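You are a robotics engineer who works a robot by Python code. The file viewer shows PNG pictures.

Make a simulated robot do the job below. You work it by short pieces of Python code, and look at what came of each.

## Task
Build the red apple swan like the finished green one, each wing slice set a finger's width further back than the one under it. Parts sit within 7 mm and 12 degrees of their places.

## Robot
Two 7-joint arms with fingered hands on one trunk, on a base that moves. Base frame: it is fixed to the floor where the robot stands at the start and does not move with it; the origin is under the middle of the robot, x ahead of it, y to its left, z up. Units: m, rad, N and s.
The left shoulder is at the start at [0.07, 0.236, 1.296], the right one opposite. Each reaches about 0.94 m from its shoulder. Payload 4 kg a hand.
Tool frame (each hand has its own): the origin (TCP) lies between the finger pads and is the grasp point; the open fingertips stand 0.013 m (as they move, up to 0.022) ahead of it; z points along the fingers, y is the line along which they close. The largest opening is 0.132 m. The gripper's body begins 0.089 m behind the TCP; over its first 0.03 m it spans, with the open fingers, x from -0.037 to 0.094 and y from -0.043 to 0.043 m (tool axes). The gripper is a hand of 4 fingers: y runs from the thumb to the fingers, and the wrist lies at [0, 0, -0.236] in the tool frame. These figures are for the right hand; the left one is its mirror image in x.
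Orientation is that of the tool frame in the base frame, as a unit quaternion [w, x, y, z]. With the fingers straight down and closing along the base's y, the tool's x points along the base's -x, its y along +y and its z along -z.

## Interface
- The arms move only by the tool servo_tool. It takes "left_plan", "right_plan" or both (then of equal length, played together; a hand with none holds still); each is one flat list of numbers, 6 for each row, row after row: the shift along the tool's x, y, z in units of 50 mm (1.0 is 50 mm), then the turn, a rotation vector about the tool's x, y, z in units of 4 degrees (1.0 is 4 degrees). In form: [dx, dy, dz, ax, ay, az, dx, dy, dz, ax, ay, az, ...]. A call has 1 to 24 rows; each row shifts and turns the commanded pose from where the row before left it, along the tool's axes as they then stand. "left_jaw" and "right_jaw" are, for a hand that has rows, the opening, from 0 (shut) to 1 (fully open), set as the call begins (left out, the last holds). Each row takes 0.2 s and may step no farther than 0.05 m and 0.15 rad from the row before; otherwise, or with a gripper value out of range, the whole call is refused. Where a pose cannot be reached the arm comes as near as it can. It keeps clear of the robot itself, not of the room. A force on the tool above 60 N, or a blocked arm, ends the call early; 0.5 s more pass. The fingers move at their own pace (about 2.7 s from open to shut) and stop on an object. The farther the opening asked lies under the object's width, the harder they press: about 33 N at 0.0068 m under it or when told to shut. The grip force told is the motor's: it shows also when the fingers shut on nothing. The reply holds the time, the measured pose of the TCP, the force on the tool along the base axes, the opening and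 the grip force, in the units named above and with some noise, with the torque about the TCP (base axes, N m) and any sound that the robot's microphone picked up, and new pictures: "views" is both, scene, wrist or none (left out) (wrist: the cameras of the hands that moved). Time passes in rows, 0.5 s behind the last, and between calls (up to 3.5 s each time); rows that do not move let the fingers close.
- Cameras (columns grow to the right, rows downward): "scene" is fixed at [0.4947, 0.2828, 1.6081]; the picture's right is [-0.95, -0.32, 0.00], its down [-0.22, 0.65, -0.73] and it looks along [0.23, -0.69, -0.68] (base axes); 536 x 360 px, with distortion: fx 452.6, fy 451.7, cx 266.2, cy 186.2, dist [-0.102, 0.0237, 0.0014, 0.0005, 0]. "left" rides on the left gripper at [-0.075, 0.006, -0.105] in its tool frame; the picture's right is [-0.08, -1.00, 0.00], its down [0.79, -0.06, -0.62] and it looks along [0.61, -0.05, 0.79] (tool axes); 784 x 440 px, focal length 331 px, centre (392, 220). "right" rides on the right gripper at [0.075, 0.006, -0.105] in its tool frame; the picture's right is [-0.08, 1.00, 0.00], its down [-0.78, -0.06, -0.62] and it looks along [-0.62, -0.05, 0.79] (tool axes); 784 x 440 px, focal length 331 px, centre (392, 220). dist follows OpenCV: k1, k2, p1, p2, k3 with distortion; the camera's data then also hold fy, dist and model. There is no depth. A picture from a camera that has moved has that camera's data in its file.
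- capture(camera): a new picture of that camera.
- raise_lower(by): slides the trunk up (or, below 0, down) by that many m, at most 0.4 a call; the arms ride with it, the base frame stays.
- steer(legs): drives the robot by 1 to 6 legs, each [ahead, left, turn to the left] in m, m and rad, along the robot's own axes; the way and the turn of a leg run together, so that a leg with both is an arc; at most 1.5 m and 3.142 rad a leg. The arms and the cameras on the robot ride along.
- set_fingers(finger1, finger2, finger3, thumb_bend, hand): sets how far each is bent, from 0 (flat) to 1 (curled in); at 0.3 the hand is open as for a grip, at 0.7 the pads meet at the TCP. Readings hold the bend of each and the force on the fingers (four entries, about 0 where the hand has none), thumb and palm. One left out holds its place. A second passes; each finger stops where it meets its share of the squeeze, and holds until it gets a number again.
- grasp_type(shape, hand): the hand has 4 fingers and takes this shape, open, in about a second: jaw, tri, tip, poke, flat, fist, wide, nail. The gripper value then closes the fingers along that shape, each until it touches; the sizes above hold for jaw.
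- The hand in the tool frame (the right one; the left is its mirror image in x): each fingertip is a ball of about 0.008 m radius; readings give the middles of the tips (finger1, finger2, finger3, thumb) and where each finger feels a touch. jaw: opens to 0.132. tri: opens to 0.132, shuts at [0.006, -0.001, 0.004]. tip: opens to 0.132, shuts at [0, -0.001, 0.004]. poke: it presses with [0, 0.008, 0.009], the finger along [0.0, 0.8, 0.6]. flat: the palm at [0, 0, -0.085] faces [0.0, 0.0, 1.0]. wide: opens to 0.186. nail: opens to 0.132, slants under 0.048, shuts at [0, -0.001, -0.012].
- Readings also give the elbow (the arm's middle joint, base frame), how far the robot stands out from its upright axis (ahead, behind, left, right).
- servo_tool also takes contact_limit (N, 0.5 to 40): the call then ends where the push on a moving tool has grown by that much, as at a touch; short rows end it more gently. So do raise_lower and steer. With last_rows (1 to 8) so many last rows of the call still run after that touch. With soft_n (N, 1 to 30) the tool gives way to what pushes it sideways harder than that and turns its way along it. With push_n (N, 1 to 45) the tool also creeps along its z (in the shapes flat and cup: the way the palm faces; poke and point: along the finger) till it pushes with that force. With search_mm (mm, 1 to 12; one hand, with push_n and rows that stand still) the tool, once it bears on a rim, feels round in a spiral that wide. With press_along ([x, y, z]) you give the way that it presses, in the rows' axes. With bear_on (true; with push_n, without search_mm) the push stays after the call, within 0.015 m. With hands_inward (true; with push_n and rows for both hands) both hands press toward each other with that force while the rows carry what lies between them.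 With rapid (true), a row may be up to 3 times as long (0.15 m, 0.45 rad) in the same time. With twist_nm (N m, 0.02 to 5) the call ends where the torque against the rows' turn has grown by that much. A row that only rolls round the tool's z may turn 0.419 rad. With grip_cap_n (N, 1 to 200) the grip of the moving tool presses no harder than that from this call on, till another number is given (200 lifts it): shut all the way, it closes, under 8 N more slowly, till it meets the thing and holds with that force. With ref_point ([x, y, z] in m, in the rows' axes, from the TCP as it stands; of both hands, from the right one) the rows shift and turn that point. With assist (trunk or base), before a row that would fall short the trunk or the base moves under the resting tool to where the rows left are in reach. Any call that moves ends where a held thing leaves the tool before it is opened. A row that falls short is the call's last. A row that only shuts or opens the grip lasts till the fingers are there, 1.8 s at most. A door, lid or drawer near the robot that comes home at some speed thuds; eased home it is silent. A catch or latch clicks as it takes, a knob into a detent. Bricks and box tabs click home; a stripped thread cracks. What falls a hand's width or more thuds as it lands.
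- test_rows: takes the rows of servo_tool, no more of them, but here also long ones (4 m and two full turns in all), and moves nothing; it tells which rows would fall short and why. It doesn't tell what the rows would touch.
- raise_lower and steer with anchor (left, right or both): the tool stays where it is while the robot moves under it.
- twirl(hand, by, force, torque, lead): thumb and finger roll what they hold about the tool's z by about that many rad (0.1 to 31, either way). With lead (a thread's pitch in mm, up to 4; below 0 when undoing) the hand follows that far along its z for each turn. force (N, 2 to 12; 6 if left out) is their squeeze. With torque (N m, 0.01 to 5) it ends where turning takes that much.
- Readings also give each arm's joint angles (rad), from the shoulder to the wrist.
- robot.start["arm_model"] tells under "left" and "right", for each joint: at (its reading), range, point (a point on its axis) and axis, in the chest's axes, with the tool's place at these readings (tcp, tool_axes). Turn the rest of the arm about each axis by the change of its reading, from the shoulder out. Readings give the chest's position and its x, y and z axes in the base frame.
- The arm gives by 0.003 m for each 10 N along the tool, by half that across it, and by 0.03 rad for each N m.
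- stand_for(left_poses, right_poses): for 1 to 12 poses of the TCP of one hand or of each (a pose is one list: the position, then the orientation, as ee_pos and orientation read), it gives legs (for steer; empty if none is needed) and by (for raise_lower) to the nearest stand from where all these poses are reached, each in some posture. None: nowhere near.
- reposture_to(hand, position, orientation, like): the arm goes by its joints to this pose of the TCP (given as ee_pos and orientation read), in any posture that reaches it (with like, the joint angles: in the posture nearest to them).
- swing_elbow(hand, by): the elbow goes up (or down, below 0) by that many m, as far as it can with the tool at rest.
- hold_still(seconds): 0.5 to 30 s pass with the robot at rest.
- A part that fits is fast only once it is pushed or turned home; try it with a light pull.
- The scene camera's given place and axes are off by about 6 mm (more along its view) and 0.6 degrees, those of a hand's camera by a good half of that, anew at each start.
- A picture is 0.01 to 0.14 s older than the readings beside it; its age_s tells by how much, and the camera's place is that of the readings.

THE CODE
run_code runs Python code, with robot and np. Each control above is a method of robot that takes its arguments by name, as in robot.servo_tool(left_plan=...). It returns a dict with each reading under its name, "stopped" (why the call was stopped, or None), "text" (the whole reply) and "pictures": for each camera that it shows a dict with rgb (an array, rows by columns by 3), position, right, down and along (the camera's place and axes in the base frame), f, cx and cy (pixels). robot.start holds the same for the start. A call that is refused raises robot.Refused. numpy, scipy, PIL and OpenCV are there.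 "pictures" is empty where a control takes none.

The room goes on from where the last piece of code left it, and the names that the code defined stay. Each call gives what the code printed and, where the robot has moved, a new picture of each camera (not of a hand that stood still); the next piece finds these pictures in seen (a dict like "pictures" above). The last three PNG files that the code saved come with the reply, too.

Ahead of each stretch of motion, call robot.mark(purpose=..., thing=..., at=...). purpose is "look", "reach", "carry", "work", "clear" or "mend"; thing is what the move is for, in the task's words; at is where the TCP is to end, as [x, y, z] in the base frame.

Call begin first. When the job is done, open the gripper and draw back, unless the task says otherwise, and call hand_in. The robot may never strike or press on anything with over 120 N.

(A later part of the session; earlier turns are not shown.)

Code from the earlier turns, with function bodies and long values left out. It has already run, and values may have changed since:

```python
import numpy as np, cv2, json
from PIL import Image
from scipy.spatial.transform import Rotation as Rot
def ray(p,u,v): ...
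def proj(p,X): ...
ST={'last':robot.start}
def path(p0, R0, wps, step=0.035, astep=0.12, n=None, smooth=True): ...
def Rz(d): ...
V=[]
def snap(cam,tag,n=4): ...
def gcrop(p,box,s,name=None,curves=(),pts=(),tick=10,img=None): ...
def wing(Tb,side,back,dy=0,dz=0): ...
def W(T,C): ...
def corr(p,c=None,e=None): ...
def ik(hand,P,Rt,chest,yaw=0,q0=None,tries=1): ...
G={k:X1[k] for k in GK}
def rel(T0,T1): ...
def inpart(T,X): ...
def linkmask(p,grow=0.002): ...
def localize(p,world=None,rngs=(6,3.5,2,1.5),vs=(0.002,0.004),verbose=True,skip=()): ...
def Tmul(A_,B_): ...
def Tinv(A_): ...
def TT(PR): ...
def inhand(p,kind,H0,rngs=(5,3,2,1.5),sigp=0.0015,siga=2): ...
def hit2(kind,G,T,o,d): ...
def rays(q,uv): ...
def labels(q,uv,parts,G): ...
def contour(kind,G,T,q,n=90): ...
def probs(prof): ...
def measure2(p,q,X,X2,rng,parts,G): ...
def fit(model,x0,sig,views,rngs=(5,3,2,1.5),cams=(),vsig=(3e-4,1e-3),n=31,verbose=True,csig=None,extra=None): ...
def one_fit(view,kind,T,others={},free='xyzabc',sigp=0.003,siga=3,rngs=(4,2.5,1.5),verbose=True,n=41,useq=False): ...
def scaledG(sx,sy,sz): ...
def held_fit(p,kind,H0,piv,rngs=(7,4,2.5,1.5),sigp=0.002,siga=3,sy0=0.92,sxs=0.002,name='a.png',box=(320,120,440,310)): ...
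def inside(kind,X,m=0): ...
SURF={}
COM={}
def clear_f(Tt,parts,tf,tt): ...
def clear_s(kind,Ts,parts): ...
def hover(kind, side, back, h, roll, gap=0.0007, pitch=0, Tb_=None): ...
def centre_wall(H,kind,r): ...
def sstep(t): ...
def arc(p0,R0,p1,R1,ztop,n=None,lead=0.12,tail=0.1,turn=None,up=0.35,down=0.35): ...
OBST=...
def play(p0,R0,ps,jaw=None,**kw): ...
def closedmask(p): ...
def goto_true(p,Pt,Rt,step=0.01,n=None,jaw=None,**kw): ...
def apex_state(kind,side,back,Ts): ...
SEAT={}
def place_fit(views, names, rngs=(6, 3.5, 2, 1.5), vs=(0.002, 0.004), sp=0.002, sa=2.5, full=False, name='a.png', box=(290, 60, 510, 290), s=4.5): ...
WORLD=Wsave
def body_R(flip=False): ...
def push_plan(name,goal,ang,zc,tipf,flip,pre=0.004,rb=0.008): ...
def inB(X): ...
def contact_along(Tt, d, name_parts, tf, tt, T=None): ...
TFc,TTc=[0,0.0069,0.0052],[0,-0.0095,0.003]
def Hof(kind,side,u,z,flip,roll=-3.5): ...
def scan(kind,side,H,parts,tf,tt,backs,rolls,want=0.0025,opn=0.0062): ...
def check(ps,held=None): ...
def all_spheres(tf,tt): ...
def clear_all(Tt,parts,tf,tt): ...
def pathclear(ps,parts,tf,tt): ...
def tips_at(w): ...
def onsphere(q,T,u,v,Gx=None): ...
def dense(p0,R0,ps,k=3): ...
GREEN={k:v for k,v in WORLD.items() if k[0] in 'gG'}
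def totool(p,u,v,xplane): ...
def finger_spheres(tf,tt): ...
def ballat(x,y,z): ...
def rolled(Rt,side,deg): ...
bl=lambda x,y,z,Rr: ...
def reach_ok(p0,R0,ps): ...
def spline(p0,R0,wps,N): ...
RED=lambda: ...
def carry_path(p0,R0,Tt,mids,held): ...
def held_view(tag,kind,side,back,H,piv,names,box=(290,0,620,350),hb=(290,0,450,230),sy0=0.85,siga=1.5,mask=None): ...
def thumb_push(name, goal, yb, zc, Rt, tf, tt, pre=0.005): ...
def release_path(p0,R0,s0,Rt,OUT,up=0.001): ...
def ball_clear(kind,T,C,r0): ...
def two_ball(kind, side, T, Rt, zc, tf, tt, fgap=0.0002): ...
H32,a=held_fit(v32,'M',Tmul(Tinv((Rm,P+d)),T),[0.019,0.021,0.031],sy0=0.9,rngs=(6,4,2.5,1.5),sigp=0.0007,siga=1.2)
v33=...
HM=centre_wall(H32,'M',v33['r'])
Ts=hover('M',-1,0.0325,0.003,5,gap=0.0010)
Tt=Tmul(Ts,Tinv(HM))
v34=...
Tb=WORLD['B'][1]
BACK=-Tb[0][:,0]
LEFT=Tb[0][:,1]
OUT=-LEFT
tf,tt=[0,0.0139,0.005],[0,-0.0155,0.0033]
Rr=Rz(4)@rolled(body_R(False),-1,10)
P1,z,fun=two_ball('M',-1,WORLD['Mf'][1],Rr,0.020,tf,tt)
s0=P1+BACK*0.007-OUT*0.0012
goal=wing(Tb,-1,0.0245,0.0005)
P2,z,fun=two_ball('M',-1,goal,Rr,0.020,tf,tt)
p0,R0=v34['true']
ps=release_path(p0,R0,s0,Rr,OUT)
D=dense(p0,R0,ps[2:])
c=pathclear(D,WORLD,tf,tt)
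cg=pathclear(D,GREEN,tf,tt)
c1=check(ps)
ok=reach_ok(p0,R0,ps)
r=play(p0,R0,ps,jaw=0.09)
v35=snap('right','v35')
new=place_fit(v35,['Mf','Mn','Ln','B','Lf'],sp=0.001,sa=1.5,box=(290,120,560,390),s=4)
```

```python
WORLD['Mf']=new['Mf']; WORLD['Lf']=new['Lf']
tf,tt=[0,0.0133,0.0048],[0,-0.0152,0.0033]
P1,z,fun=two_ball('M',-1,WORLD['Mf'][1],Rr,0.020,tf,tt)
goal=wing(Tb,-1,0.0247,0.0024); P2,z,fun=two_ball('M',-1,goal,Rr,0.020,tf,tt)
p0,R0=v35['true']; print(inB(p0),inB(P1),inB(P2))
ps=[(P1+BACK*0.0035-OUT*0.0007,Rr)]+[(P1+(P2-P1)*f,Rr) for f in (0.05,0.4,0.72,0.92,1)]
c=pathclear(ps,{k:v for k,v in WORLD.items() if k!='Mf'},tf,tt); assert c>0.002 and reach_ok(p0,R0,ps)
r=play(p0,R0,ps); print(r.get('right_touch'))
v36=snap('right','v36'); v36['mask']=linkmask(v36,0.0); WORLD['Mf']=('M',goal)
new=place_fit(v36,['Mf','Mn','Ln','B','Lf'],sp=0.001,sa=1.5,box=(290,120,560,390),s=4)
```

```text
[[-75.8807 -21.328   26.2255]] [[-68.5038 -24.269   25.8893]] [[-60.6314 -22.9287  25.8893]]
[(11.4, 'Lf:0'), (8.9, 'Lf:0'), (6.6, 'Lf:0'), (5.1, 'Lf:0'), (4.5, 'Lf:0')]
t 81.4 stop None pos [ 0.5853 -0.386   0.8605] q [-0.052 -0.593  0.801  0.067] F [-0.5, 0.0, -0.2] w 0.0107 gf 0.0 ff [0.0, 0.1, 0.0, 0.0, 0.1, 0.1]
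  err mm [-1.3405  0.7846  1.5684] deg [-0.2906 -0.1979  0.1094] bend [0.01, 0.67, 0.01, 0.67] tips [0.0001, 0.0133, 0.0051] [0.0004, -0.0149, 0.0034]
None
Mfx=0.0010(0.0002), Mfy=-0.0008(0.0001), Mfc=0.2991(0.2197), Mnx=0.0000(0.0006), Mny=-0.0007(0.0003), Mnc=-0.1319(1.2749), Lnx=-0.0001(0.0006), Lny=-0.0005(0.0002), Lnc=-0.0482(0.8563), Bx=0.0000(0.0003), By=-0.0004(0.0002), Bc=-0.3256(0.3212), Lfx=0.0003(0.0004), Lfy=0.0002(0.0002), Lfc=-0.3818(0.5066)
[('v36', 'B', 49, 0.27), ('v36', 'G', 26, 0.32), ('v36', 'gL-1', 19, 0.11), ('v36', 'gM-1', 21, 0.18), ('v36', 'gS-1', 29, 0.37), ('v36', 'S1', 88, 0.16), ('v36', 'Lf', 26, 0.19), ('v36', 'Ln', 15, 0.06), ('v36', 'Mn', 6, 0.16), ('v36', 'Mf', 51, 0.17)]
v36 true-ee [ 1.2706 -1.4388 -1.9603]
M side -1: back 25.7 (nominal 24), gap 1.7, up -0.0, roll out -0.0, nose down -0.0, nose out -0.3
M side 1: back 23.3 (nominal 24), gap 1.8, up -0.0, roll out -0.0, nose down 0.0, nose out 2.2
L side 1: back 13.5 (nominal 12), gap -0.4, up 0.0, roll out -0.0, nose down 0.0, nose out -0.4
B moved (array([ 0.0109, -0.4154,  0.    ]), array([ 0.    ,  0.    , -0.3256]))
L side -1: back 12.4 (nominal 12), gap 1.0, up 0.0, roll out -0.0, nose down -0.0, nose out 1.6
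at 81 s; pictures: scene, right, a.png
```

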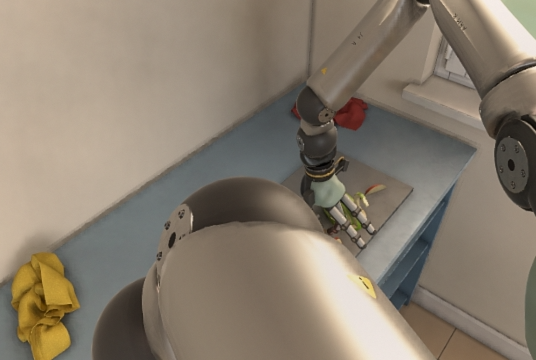

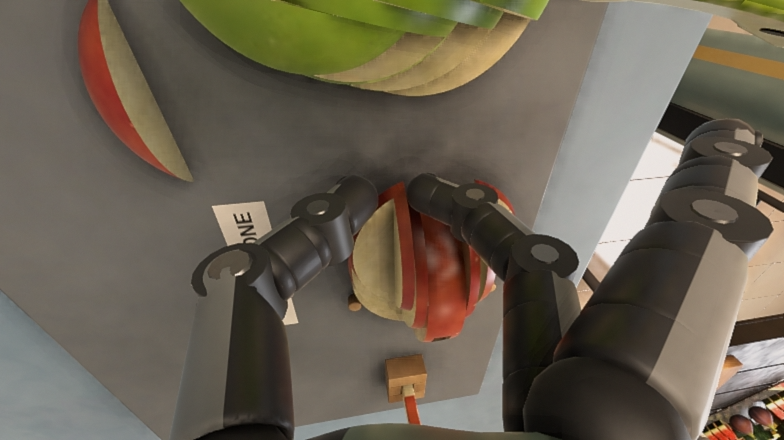

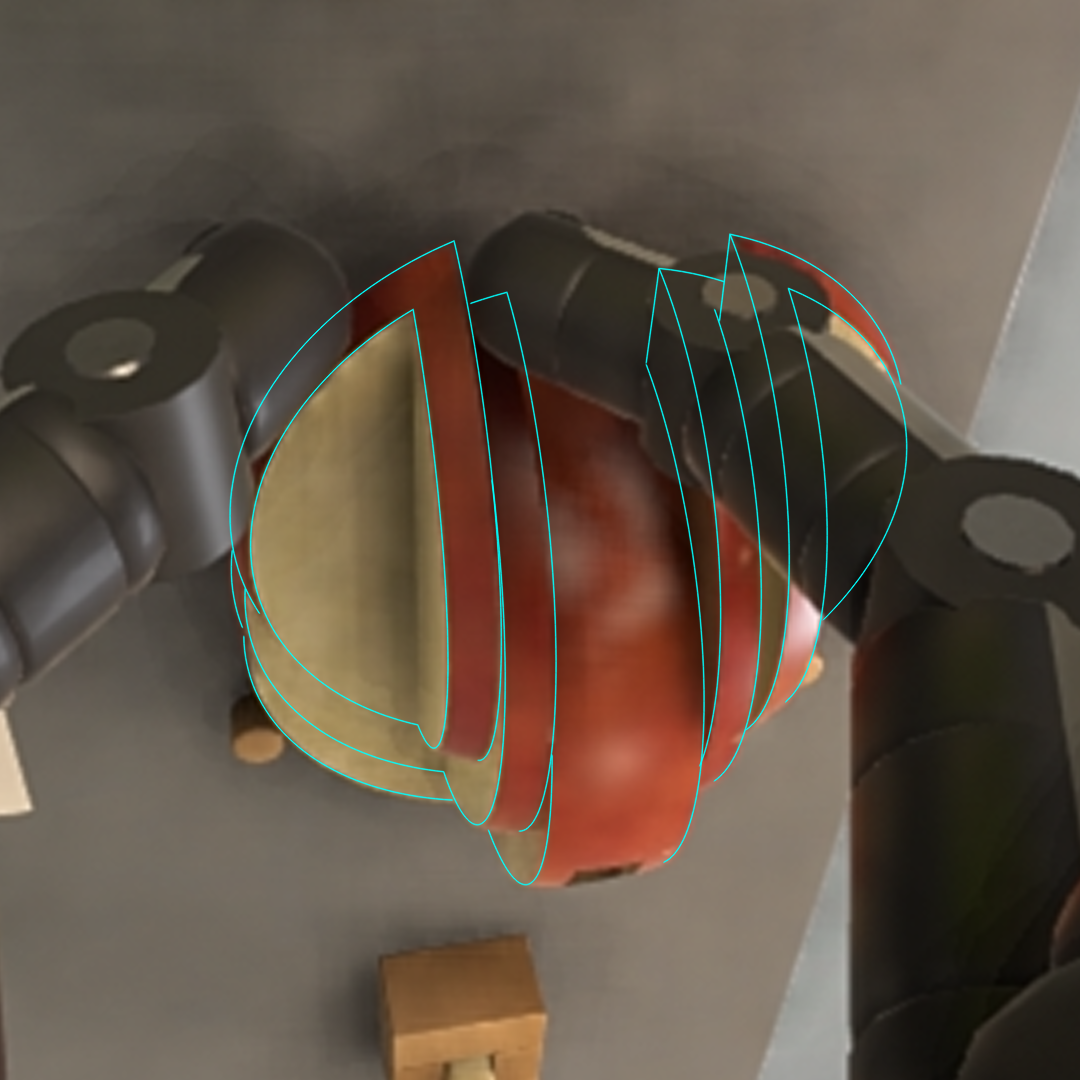

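```python
WORLD.update(new); Tb=WORLD['B'][1]; BACK=-Tb[0][:,0]; FW=-BACK; LEFT=Tb[0][:,1]
YS=G['y0']+2*G['t']; RS=0.0432
def wedge(side,rA,th,dl=0.0015,pitch=0):
    # thumb on the flat wall, finger on the skin; returns slice pose in the tool frame and closed tips
    rad=np.array([-side*np.sin(np.radians(th)),0,np.cos(np.radians(th))]); ey=np.array([0,1.,0])
    A_=np.array([YS-0.0098+dl,rA]); best=None
    for tau in np.arange(15,35,0.1):
        d=np.array([np.cos(np.radians(tau)),np.sin(np.radians(tau))]); b=A_@d; s=-b+np.sqrt(b*b-A_@A_+(RS+0.008-dl)**2); B_=A_+s*d
        al=np.arctan2(B_[1],B_[0]); cb=(RS-dl/2)*B_/np.linalg.norm(B_); ca=np.array([YS+dl/2,rA]); be=np.arctan2(*(cb-ca)[::-1])
        if best is None or abs(be-al/2)<best[0]: best=(abs(be-al/2),tau,s,np.degrees(al))
    _,tau,s,al=best; t2=np.radians(tau)+np.arcsin(0.0018/s)
    yt=np.cos(t2)*ey+np.sin(t2)*rad; xt=np.cross(yt,[0,0,-1.]); xt/=np.linalg.norm(xt); Rt=np.stack([xt,yt,np.cross(xt,yt)],1)@Rot.from_euler('y',pitch,degrees=True).as_matrix()
    tt=np.array([0,-0.0011-s/2,0.0031]); tf=np.array([0,-0.0011+s/2,0.0049]); P=A_[0]*ey+A_[1]*rad-Rt@tt
    print('tau %.1f centres %.1f mm wedge %.1f deg; tool tilt %.1f'%(tau,s*1000,al,np.degrees(np.arccos(-Rt[2,2]))))
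    return Tinv((Rt,P)),tf,tt
HS,tfS,ttS=wedge(-1,0.0333,18)
print(inpart(HS,np.array([tfS,ttS])))
Tg=Tmul(WORLD['S1'][1],Tinv(HS)); print(Tg[1],np.degrees(np.arctan2(-Tg[0][1,0],-Tg[0][0,0])))
print('pick',clear_all(Tg,{k:v for k,v in WORLD.items() if k!='S1'},*tips_at(0.012))); check([(Tg[1],Tg[0])])
def scanS(side,H,tf,tt,backs,rolls,want=0.0018,gap=0.002):
    for back in backs:
        for roll in rolls:
            for h in np.arange(0,0.03,0.0005):
                Ts=hover('S',side,back,h,roll,gap=gap); Tt=Tmul(Ts,Tinv(H))
                c1=clear_all(Tt,RED(),tf,tt); c2=clear_all(Tt,RED(),*tips_at(0.010))
                if min(c1[0],c2[0])>=want and clear_s('S',Ts,RED())>0: break
            X=W(Ts,SURF['S'][::5]); seat=wing(Tb,side,back)
            print('back %.1f roll %d h %.1f comfall %.1f lowest %.1f'%(back*1e3,roll,h*1e3,(W(Ts,COM['S'])-W(seat,COM['S']))[2]*1e3,(X[:,2].min()-seat[1][2]-G['z0']-2*G['tz'])*1e3),c1,c2)
scanS(-1,HS,tfS,ttS,[0.037,0.041,0.045],[0,12,22])
for nme,side in (('S1',-1),('S1',1),('S2',1),('S2',-1)):
    H_,a,b=wedge(side,0.0333,18); T_=Tmul(WORLD[nme][1],Tinv(H_)); q,e,m=ik('right',T_[1],T_[0],np.array([0.14,0.001,1.297]),25.7,[0.3,1.9,-1.2,2.0,-0.6,0,2.6])
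    T2=Tmul(hover('S',side,0.037,0.013,12),Tinv(H_)); q2,e2,m2=ik('right',T2[1],T2[0],np.array([0.14,0.001,1.297]),25.7,[0.3,1.9,-1.2,2.0,-0.6,0,2.6 if side<0 else -0.5])
    print(nme,side,clear_all(T_,{k:v for k,v in WORLD.items() if k!=nme},*tips_at(0.012)),q.round(2),round(e,4),round(m,2),'place',q2.round(2),round(e2,4),round(m2,2)); check([(T_[1],T_[0]),(T2[1],T2[0])])
```

```text
tau 25.3 centres 18.4 mm wedge 55.9 deg; tool tilt 29.3
[[13.3688 27.8795 39.0818]
 [10.2903 11.2471 31.6702]]
[ 0.6439 -0.461   0.8535] -119.12417735325145
pick (-0.001, 'gS-1:28')
clearances {'neck': 0.092, 'gneck': 0.052}
back 37.0 roll 0 h 17.5 comfall 17.5 lowest 17.5 (0.003, 'Mf:16') (0.0019, 'Mf:16')
back 37.0 roll 12 h 16.5 comfall 15.1 lowest 12.4 (0.0031, 'Mf:16') (0.0019, 'Mf:16')
back 37.0 roll 22 h 16.0 comfall 13.2 lowest 8.7 (0.0036, 'Mf:16') (0.0022, 'Mf:16')
back 41.0 roll 0 h 15.5 comfall 15.5 lowest 15.5 (0.003, 'Mf:16') (0.0019, 'Mf:16')
back 41.0 roll 12 h 14.5 comfall 13.1 lowest 10.4 (0.0031, 'Mf:16') (0.0019, 'Mf:16')
back 41.0 roll 22 h 14.0 comfall 11.2 lowest 6.7 (0.0036, 'Mf:16') (0.0022, 'Mf:16')
back 45.0 roll 0 h 13.0 comfall 13.0 lowest 13.0 (0.0029, 'Mf:16') (0.0019, 'Mf:16')
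back 45.0 roll 12 h 12.0 comfall 10.6 lowest 7.9 (0.003, 'Mf:16') (0.0018, 'Mf:16')
back 45.0 roll 22 h 11.5 comfall 8.7 lowest 4.2 (0.0035, 'Mf:16') (0.002, 'Mf:16')
tau 25.3 centres 18.4 mm wedge 55.9 deg; tool tilt 29.3
S1 -1 (-0.001, 'gS-1:28') [ 0.61  1.92 -1.62  2.09 -0.27 -0.58  2.5 ] 0.0 0.42 place [ 0.73  1.91 -1.43  2.31 -0.86 -0.53  2.9 ] 0.0001 0.1
clearances {'neck': 0.048, 'gneck': 0.052}
tau 25.3 centres 18.4 mm wedge 55.9 deg; tool tilt 29.3
S1 1 (0.0036, 'gS-1:30') [ 0.26  1.95 -1.47  2.07  0.07 -0.4   2.13] 0.0 0.44 place [-0.16  1.95 -0.65  2.04 -0.89  0.25 -0.57] 0.0 0.47
clearances {'neck': 0.091, 'gneck': 0.039}
tau 25.3 centres 18.4 mm wedge 55.9 deg; tool tilt 29.3
S2 1 (1, None) [-0.11  1.97 -1.74  2.08  0.59 -0.49  2.41] 0.0 0.43 place [-0.16  1.95 -0.65  2.04 -0.89  0.25 -0.57] 0.0 0.47
clearances {'neck': 0.118, 'gneck': -0.002}
tau 25.3 centres 18.4 mm wedge 55.9 deg; tool tilt 29.3
S2 -1 (1, None) [ 0.37  2.04 -1.91  2.12  0.11 -0.59  2.75] 0.0 0.25 place [ 0.73  1.91 -1.43  2.31 -0.86 -0.53  2.9 ] 0.0001 0.1
clearances {'neck': 0.048, 'gneck': -0.011}
at 81 s; pictures: none, as the robot has not moved
```

```python
import time
sA=snap('scene','sA'); lA=snap('left','lA'); rA_=snap('right','rA')
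Image.fromarray(cv2.resize(sA['rgb'],None,fx=2.5,fy=2.5,interpolation=cv2.INTER_CUBIC)).save('a.png')
gcrop(lA,(600,110,784,360),5,'b.png')
Image.fromarray(cv2.resize(rA_['rgb'],None,fx=1.7,fy=1.7,interpolation=cv2.INTER_CUBIC)).save('c.png')
print(YS,RS,COM)
print(ST['last']['text'])
```

```text
0.019547057587196416 0.0432 {'B': array([-0.    ,  0.0001,  0.0126]), 'L': array([-0.    ,  0.0178,  0.0178]), 'M': array([-0.    ,  0.0211,  0.0215]), 'S': array([0.    , 0.0257, 0.0252])}
time_s: 81.4
left_ee_pos: [0.5824, 0.194, 1.1497]
left_orientation: [-0.002, -0.224, 0.975, 0.0]
left_contact_force: [-0.4, 0.1, -0.2]
left_ft_torque: [-0.03, 0.01, -0.01]
left_grip_width: 0.132
left_grasp_force: 0.0
left_shape: jaw
left_bend: [0.3, 0.3, 0.3, 0.3]
left_finger forces: [0.0, 0.0, 0.0, 0.0, 0.1, 0.0]
left_fingertips: [[-0.0226, 0.0737, 0.0057], [-0.0002, 0.0742, 0.0052], [0.0225, 0.074, 0.0044], [0.0002, -0.0761, 0.0034]]
left_joint angles: [2.203, 0.124, -1.869, 1.66, -1.3, 0.606, -1.616]
left_elbow: [0.3471, 0.3784, 1.4963]
right_ee_pos: [0.5853, -0.386, 0.8605]
right_orientation: [-0.052, -0.593, 0.801, 0.067]
right_contact_force: [-0.5, 0.0, -0.2]
right_ft_torque: [-0.01, -0.01, -0.02]
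right_grip_width: 0.0107
right_grasp_force: 0.0
right_shape: tip
right_bend: [0.01, 0.67, 0.01, 0.67]
right_finger forces: [0.0, 0.1, 0.0, 0.0, 0.1, 0.1]
right_fingertips: [[0.0228, 0.1026, -0.0123], [0.0001, 0.0133, 0.0051], [-0.0231, 0.1024, -0.0128], [0.0004, -0.0149, 0.0034]]
right_joint angles: [-0.11, 1.937, -0.782, 1.965, -0.712, 0.188, -0.555]
right_elbow: [0.4755, -0.4654, 1.3978]
right joints allow a turn about the tool's z of: [3.665, -2.618]
trunk travel left (down, up): [-0.777, 0.163]
robot x, y, heading: [0.1372, 0.0019, 0.448]
stands out: [0.586, 0.288, 0.309, 0.637]
chest position: [0.1403, 0.0003, 1.2973]
chest axes: [[0.901, 0.4337, -0.0026], [-0.4337, 0.901, 0.0021], [0.0033, -0.0008, 1.0]]
at 81 s; pictures: a.png, b.png, c.png
```

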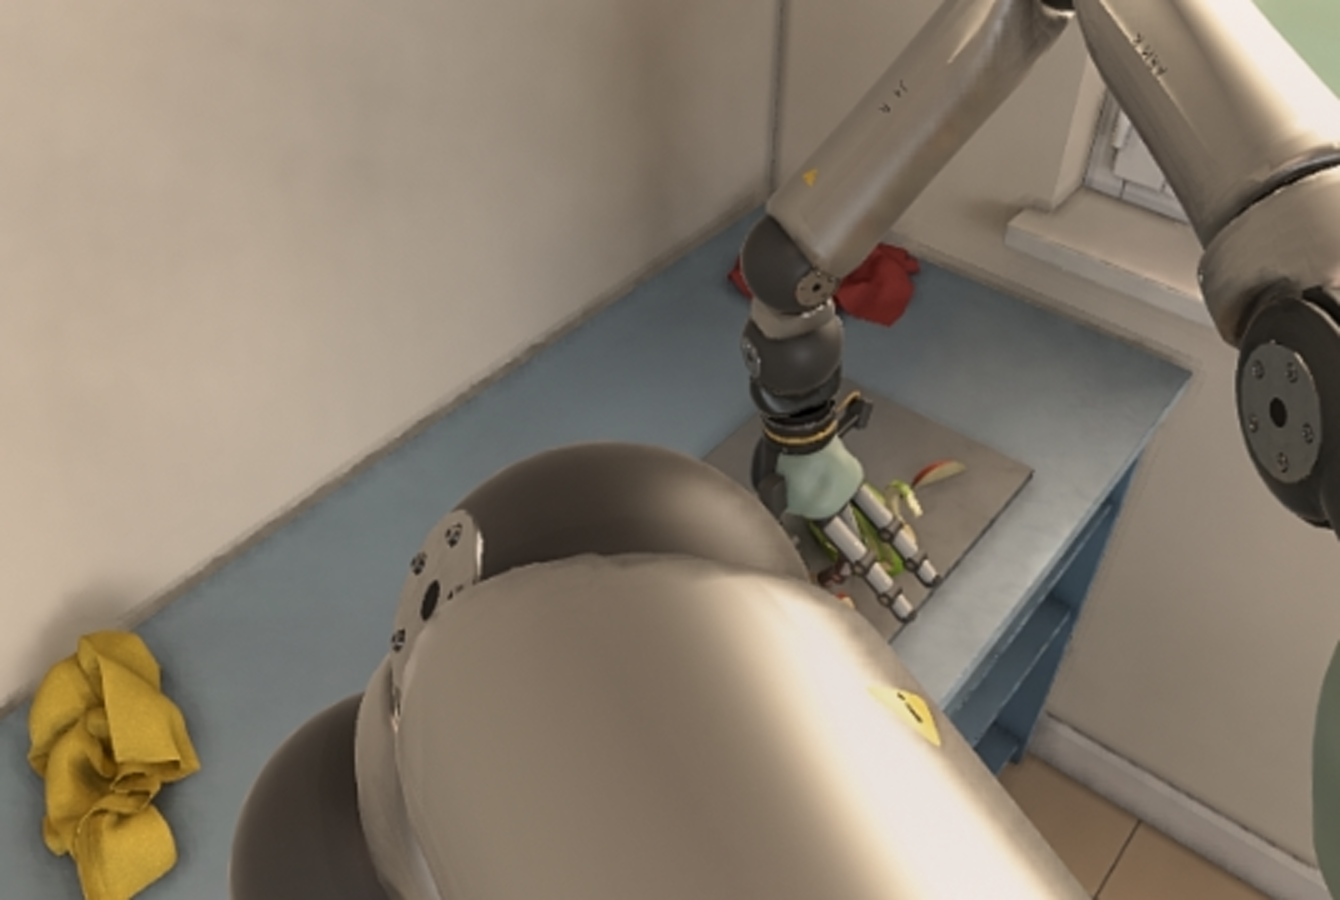

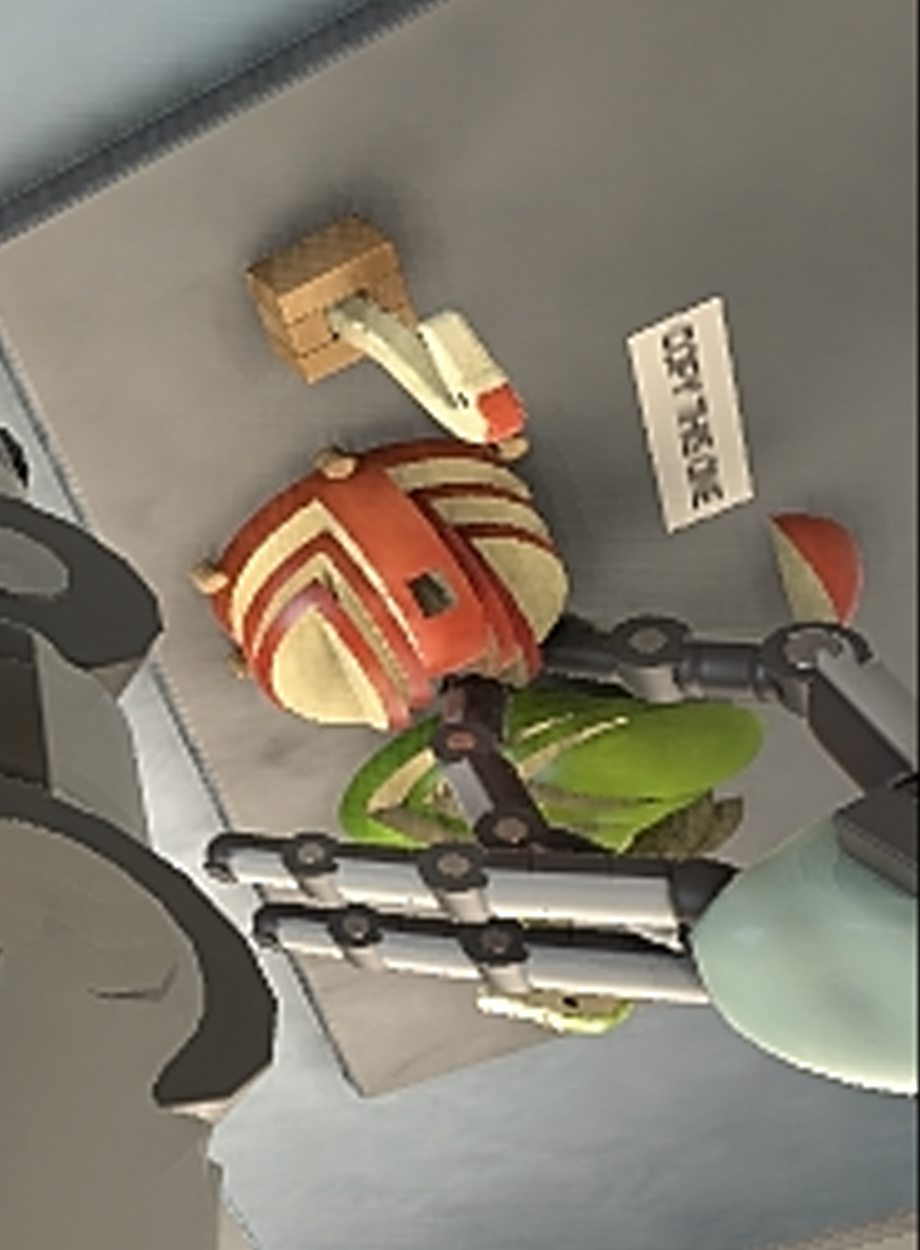

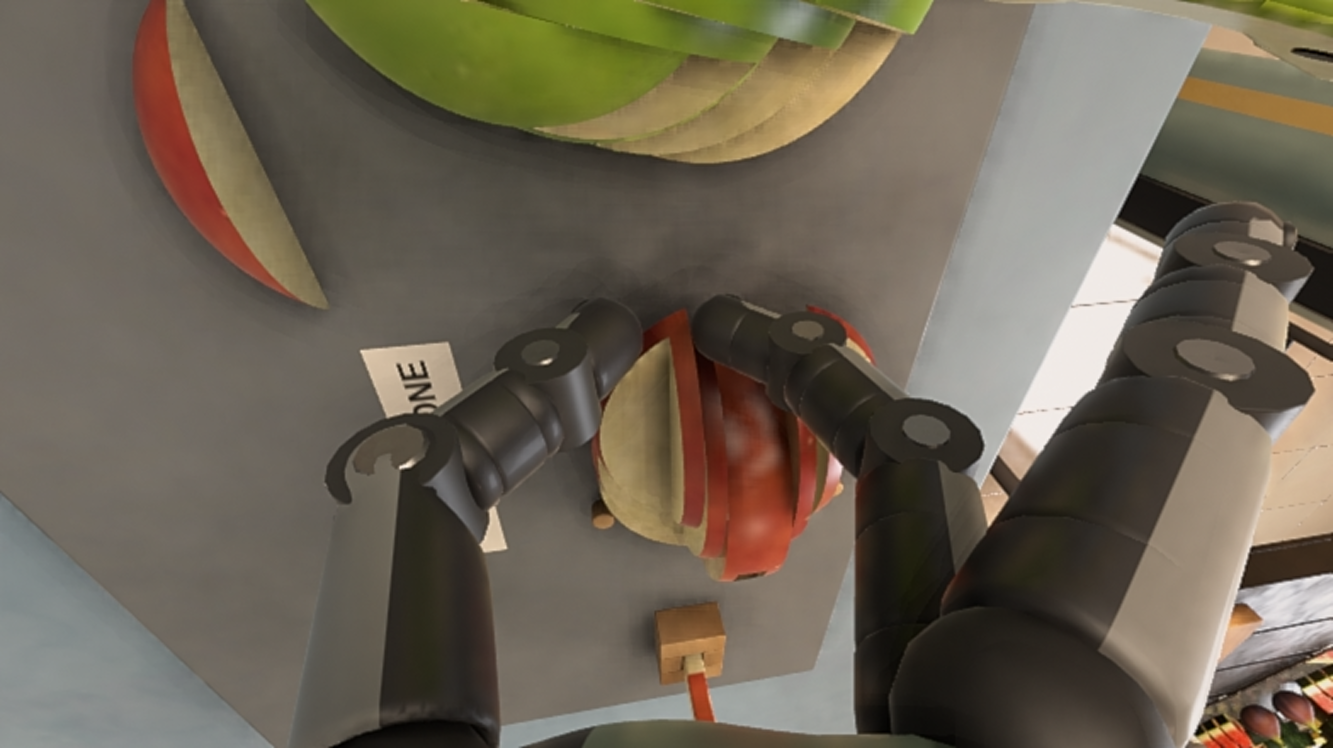

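```python
c,_,_=OBST['gneck']
rows=[]
for v in V:
    q=corr(v); X=np.array([[c[0],c[1],0.905]]); z=((X-q['position'])@q['along'])[0]; uv=proj(q,X)[0]
    X2=np.array([[0.638,-0.222,0.88]]); z2=((X2-q['position'])@q['along'])[0]; uv2=proj(q,X2)[0]
    h,w=v['rgb'].shape[:2]
    f=lambda uv,z:('%4d %4d d=%.2f'%(uv[0],uv[1],z) if z>0.02 and 0<uv[0]<w and 0<uv[1]<h else '-')
    print(v['tag'],v['cam'],np.round(q['position'],3),'| green',f(uv,z),'| red',f(uv2,z2),'q' in v)
VT={v['tag']:v for v in V}
```

```text
start scene [0.493 0.285 1.614] | green  358  201 d=1.00 | red  280  273 d=0.89 False
start right [ 0.269 -0.476  1.279] | green  431  195 d=0.45 | red  567  236 d=0.53 False
start left [ 0.559 -0.014  1.256] | green - | red - False
v1 right [ 0.407 -0.398  1.102] | green  341  183 d=0.23 | red  598  255 d=0.31 False
s1 scene [0.493 0.285 1.614] | green  358  201 d=1.00 | red  280  273 d=0.89 False
l1 left [0.648 0.232 1.254] | green  707  300 d=0.55 | red  684  186 d=0.44 False
v2 right [ 0.677 -0.179  1.102] | green - | red - False
v3 right [ 0.706 -0.171  1.013] | green - | red - True
l2 left [0.648 0.232 1.255] | green  706  298 d=0.55 | red  683  184 d=0.44 False
v4 right [ 0.702 -0.173  0.963] | green - | red - True
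v5 right [ 0.701 -0.175  0.961] | green - | red - True
v6 right [ 0.701 -0.173  0.991] | green - | red   93   13 d=0.09 True
v7 right [ 0.576 -0.442  0.997] | green - | red  411  364 d=0.24 True
l3 left [0.648 0.232 1.255] | green  707  298 d=0.55 | red  683  184 d=0.44 False
v8 right [ 0.575 -0.438  0.979] | green - | red  415  388 d=0.22 True
l4 left [0.648 0.232 1.255] | green  706  298 d=0.55 | red  683  184 d=0.44 False
v9 right [ 0.573 -0.446  1.019] | green - | red  403  340 d=0.25 True
l5 left [0.648 0.232 1.255] | green  706  298 d=0.55 | red  683  184 d=0.44 False
v10 right [ 0.579 -0.462  0.96 ] | green - | red - True
l6 left [0.648 0.232 1.255] | green  707  298 d=0.55 | red  683  184 d=0.44 False
v11 right [ 0.561 -0.455  0.959] | green - | red - True
v12 right [ 0.672 -0.32   0.989] | green - | red - True
v13 right [ 0.671 -0.32   0.962] | green - | red - True
v14 right [ 0.67  -0.322  0.962] | green - | red - False
v15 right [ 0.669 -0.322  0.987] | green - | red - False
v16 right [ 0.564 -0.298  0.998] | green  417  366 d=0.16 | red - True
v17 right [ 0.564 -0.302  0.981] | green  428  418 d=0.14 | red - True
v18 right [ 0.56 -0.31  0.96] | green  460  404 d=0.13 | red - True
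v19 right [ 0.57  -0.296  0.96 ] | green  449  419 d=0.14 | red - True
v20 right [ 0.541 -0.23   0.958] | green  522  439 d=0.17 | red - True
v21 right [ 0.535 -0.228  0.989] | green  505  380 d=0.20 | red - True
v22 right [ 0.608 -0.519  0.994] | green - | red - True
v23 right [ 0.609 -0.516  0.962] | green - | red - True
v24 right [ 0.611 -0.517  0.962] | green - | red - False
v25 right [ 0.563 -0.292  0.995] | green  431  345 d=0.17 | red - True
v26 right [ 0.568 -0.293  0.98 ] | green  424  377 d=0.15 | red - True
v27 right [ 0.56  -0.316  0.966] | green  433  379 d=0.13 | red - True
v28 right [ 0.566 -0.306  0.964] | green  428  397 d=0.13 | red - True
v29 right [ 0.564 -0.294  0.965] | green  458  395 d=0.14 | red - True
v30 right [ 0.55  -0.539  0.992] | green - | red - True
v31 right [ 0.549 -0.539  0.964] | green - | red - True
v32 right [ 0.55  -0.538  0.964] | green - | red - False
v33 right [ 0.57  -0.453  0.995] | green - | red  418  382 d=0.24 True
v34 right [ 0.571 -0.449  0.979] | green - | red  424  404 d=0.22 True
v35 right [ 0.569 -0.474  0.967] | green  597   59 d=0.06 | red - True
v36 right [ 0.577 -0.46   0.966] | green - | red  414  430 d=0.22 True
sA scene [0.493 0.285 1.614] | green  358  201 d=1.00 | red  280  273 d=0.89 False
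lA left [0.648 0.231 1.254] | green  708  299 d=0.55 | red  684  185 d=0.44 False
rA right [ 0.577 -0.46   0.966] | green - | red  414  430 d=0.22 False
at 81 s; pictures: none, as the robot has not moved
```

```python
def lab(im,box,s,t=20):
    im=im.copy()
    for u in range((box[0]//t+1)*t,box[2],t):
        cv2.line(im,(int((u-box[0])*s),0),(int((u-box[0])*s),8),(0,255,255),1); cv2.putText(im,str(u),(int((u-box[0])*s)-12,20),0,0.38,(0,255,255),1,cv2.LINE_AA)
    for v_ in range((box[1]//t+1)*t,box[3],t):
        cv2.line(im,(0,int((v_-box[1])*s)),(8,int((v_-box[1])*s)),(0,255,255),1); cv2.putText(im,str(v_),(10,int((v_-box[1])*s)+4),0,0.38,(0,255,255),1,cv2.LINE_AA)
    return im
def lc(tag,box,s,t=20,curves=(),pts=()):
    v=VT[tag] if isinstance(tag,str) else tag; q=v.get('q') or corr(v)
    return lab(gcrop(q,box,s,None,curves,pts,img=v['rgb']),box,s,t)
Image.fromarray(np.hstack([lc('v25',(360,280,520,440),4.5),lc('v21',(430,280,590,440),4.5)])).save('a.png')
v1_=[v for v in V if v['tag']=='v1'][0]
Image.fromarray(np.hstack([lc(v1_,(280,120,420,260),5),lc(v1_,(540,190,680,330),5)])).save('b.png')
Image.fromarray(np.hstack([lc('v9',(350,290,460,440),5),lc('v6',(0,0,180,150),5)])).save('c.png')
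```

```text
at 81 s; pictures: a.png, b.png, c.png
```

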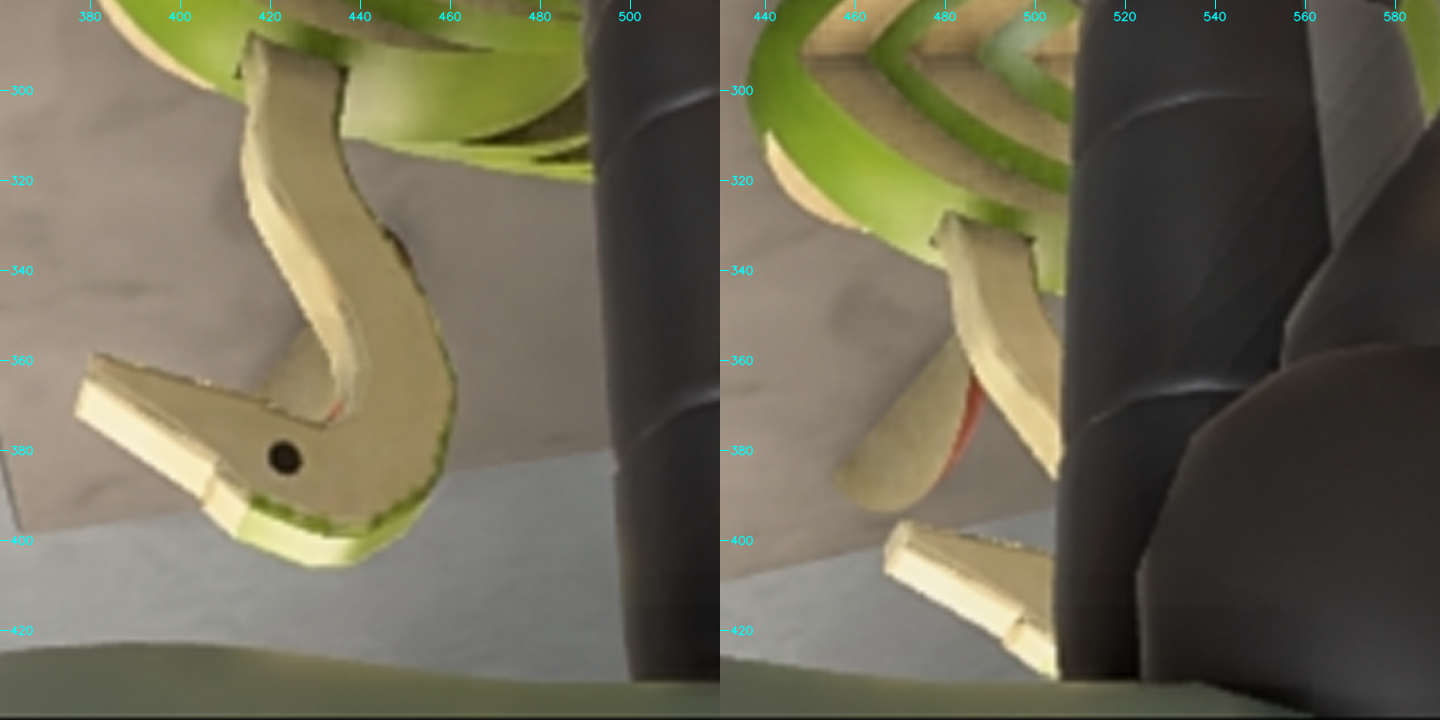

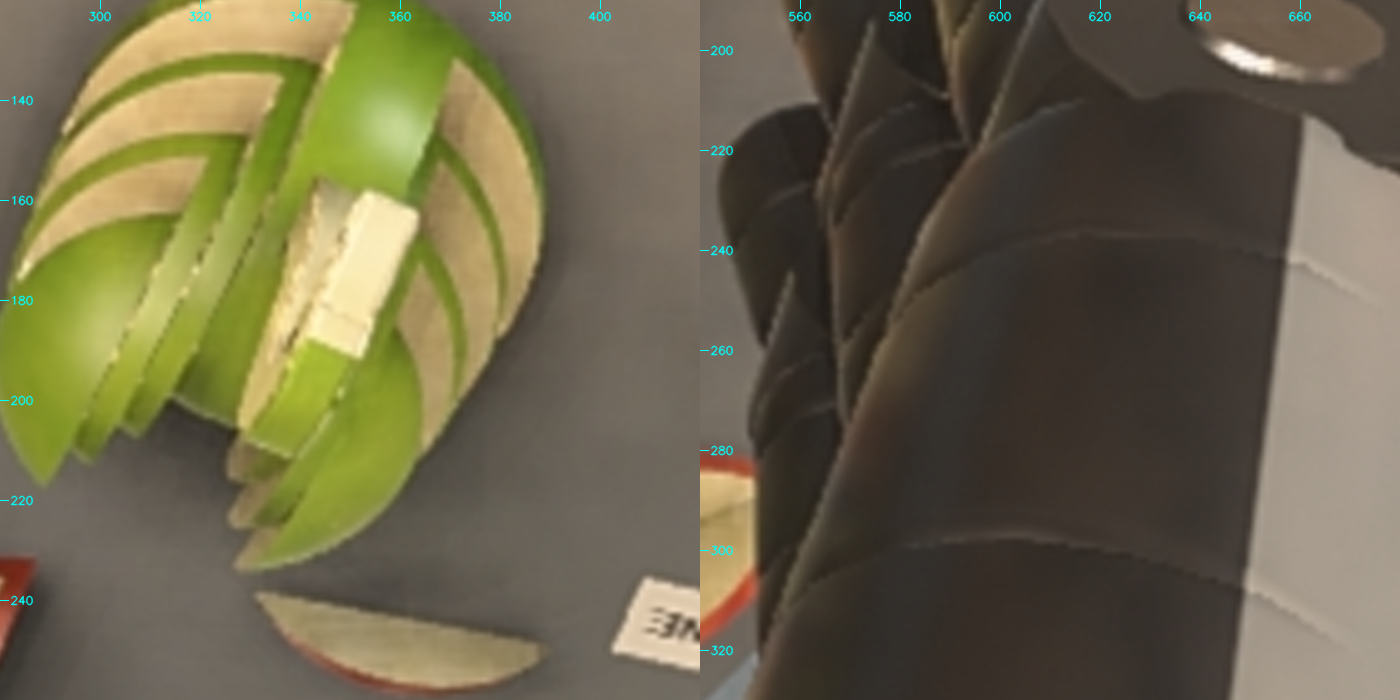

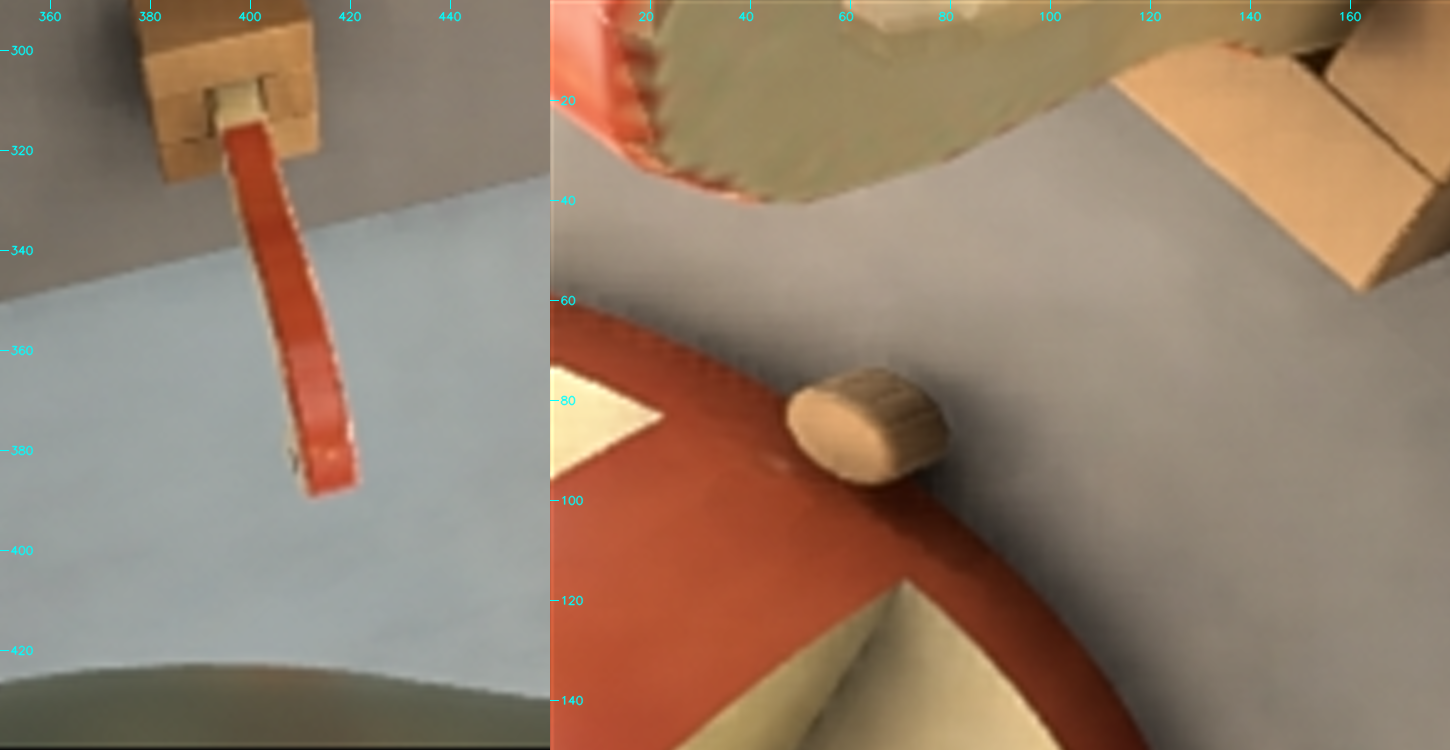

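```python
Tg=WORLD['G'][1]
def onplane(q,u,v,T,y):
    o,d=ray(q,u,v); ol=(o-T[1])@T[0]; dl=d@T[0]; return ol+dl*(y-ol[1])/dl[1]
q=VT['v25']['q']; print(inpart(Tg,q['position']))
cp=[(268,55),(265,120),(272,155),(345,290),(357,330),(357,385),(345,412),(328,426),(300,420),(210,385),(95,353),(92,378),(218,460),(222,468),(250,500),(300,528),(345,535),(400,515),(435,480),(452,430),(455,385),(430,310),(385,240),(345,185),(338,130),(342,72)]
sg=np.sign(inpart(Tg,q['position'])[0,1])
OUTL=np.array([onplane(q,360+a/4.5,280+b/4.5,Tg,sg*0.004) for a,b in cp]); print((OUTL*1000).round(1))
print('eye',onplane(q,360+285/4.5,280+458/4.5,Tg,sg*0.004)*1000)
def neckcurves(T,O,hw=0.004):
    a=O.copy(); a[:,1]=hw; b=O.copy(); b[:,1]=-hw
    return [(W(T,a),(0,255,255)),(W(T,b),(255,255,0))]
cv=neckcurves(Tg,OUTL)
Image.fromarray(np.hstack([lc('v25',(360,280,520,440),4.5,curves=cv),lc('v21',(430,280,590,440),4.5,curves=cv)])).save('a.png')
Image.fromarray(np.hstack([lc(v1_,(280,120,420,260),5,curves=cv),lc('v16',(350,300,490,440),5,curves=cv)])).save('b.png')
Image.fromarray(lc('v35',(500,0,784,200),4,curves=cv)).save('c.png')
```

```text
[[  76.7819 -143.6041  161.2144]]
[[22.3 -4.  39.3]
 [24.6 -4.  49.5]
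 [24.6 -4.  54.5]
 [19.6 -4.  72.2]
 [19.4 -4.  76.9]
 [20.8 -4.  83.1]
 [22.7 -4.  85.9]
 [24.9 -4.  87.4]
 [27.7 -4.  86.7]
 [36.4 -4.  82.9]
 [47.9 -4.  79.3]
 [48.5 -4.  82. ]
 [36.7 -4.  90.5]
 [36.5 -4.  91.3]
 [34.2 -4.  94.5]
 [29.8 -4.  97.2]
 [25.5 -4.  98. ]
 [19.5 -4.  96.3]
 [15.  -4.  93. ]
 [11.8 -4.  88. ]
 [10.1 -4.  83.2]
 [10.4 -4.  74.6]
 [13.4 -4.  65.9]
 [16.5 -4.  58.6]
 [15.6 -4.  50.7]
 [13.1 -4.  41.7]]
eye [29.9588 -4.     90.497 ]
at 81 s; pictures: a.png, b.png, c.png
```

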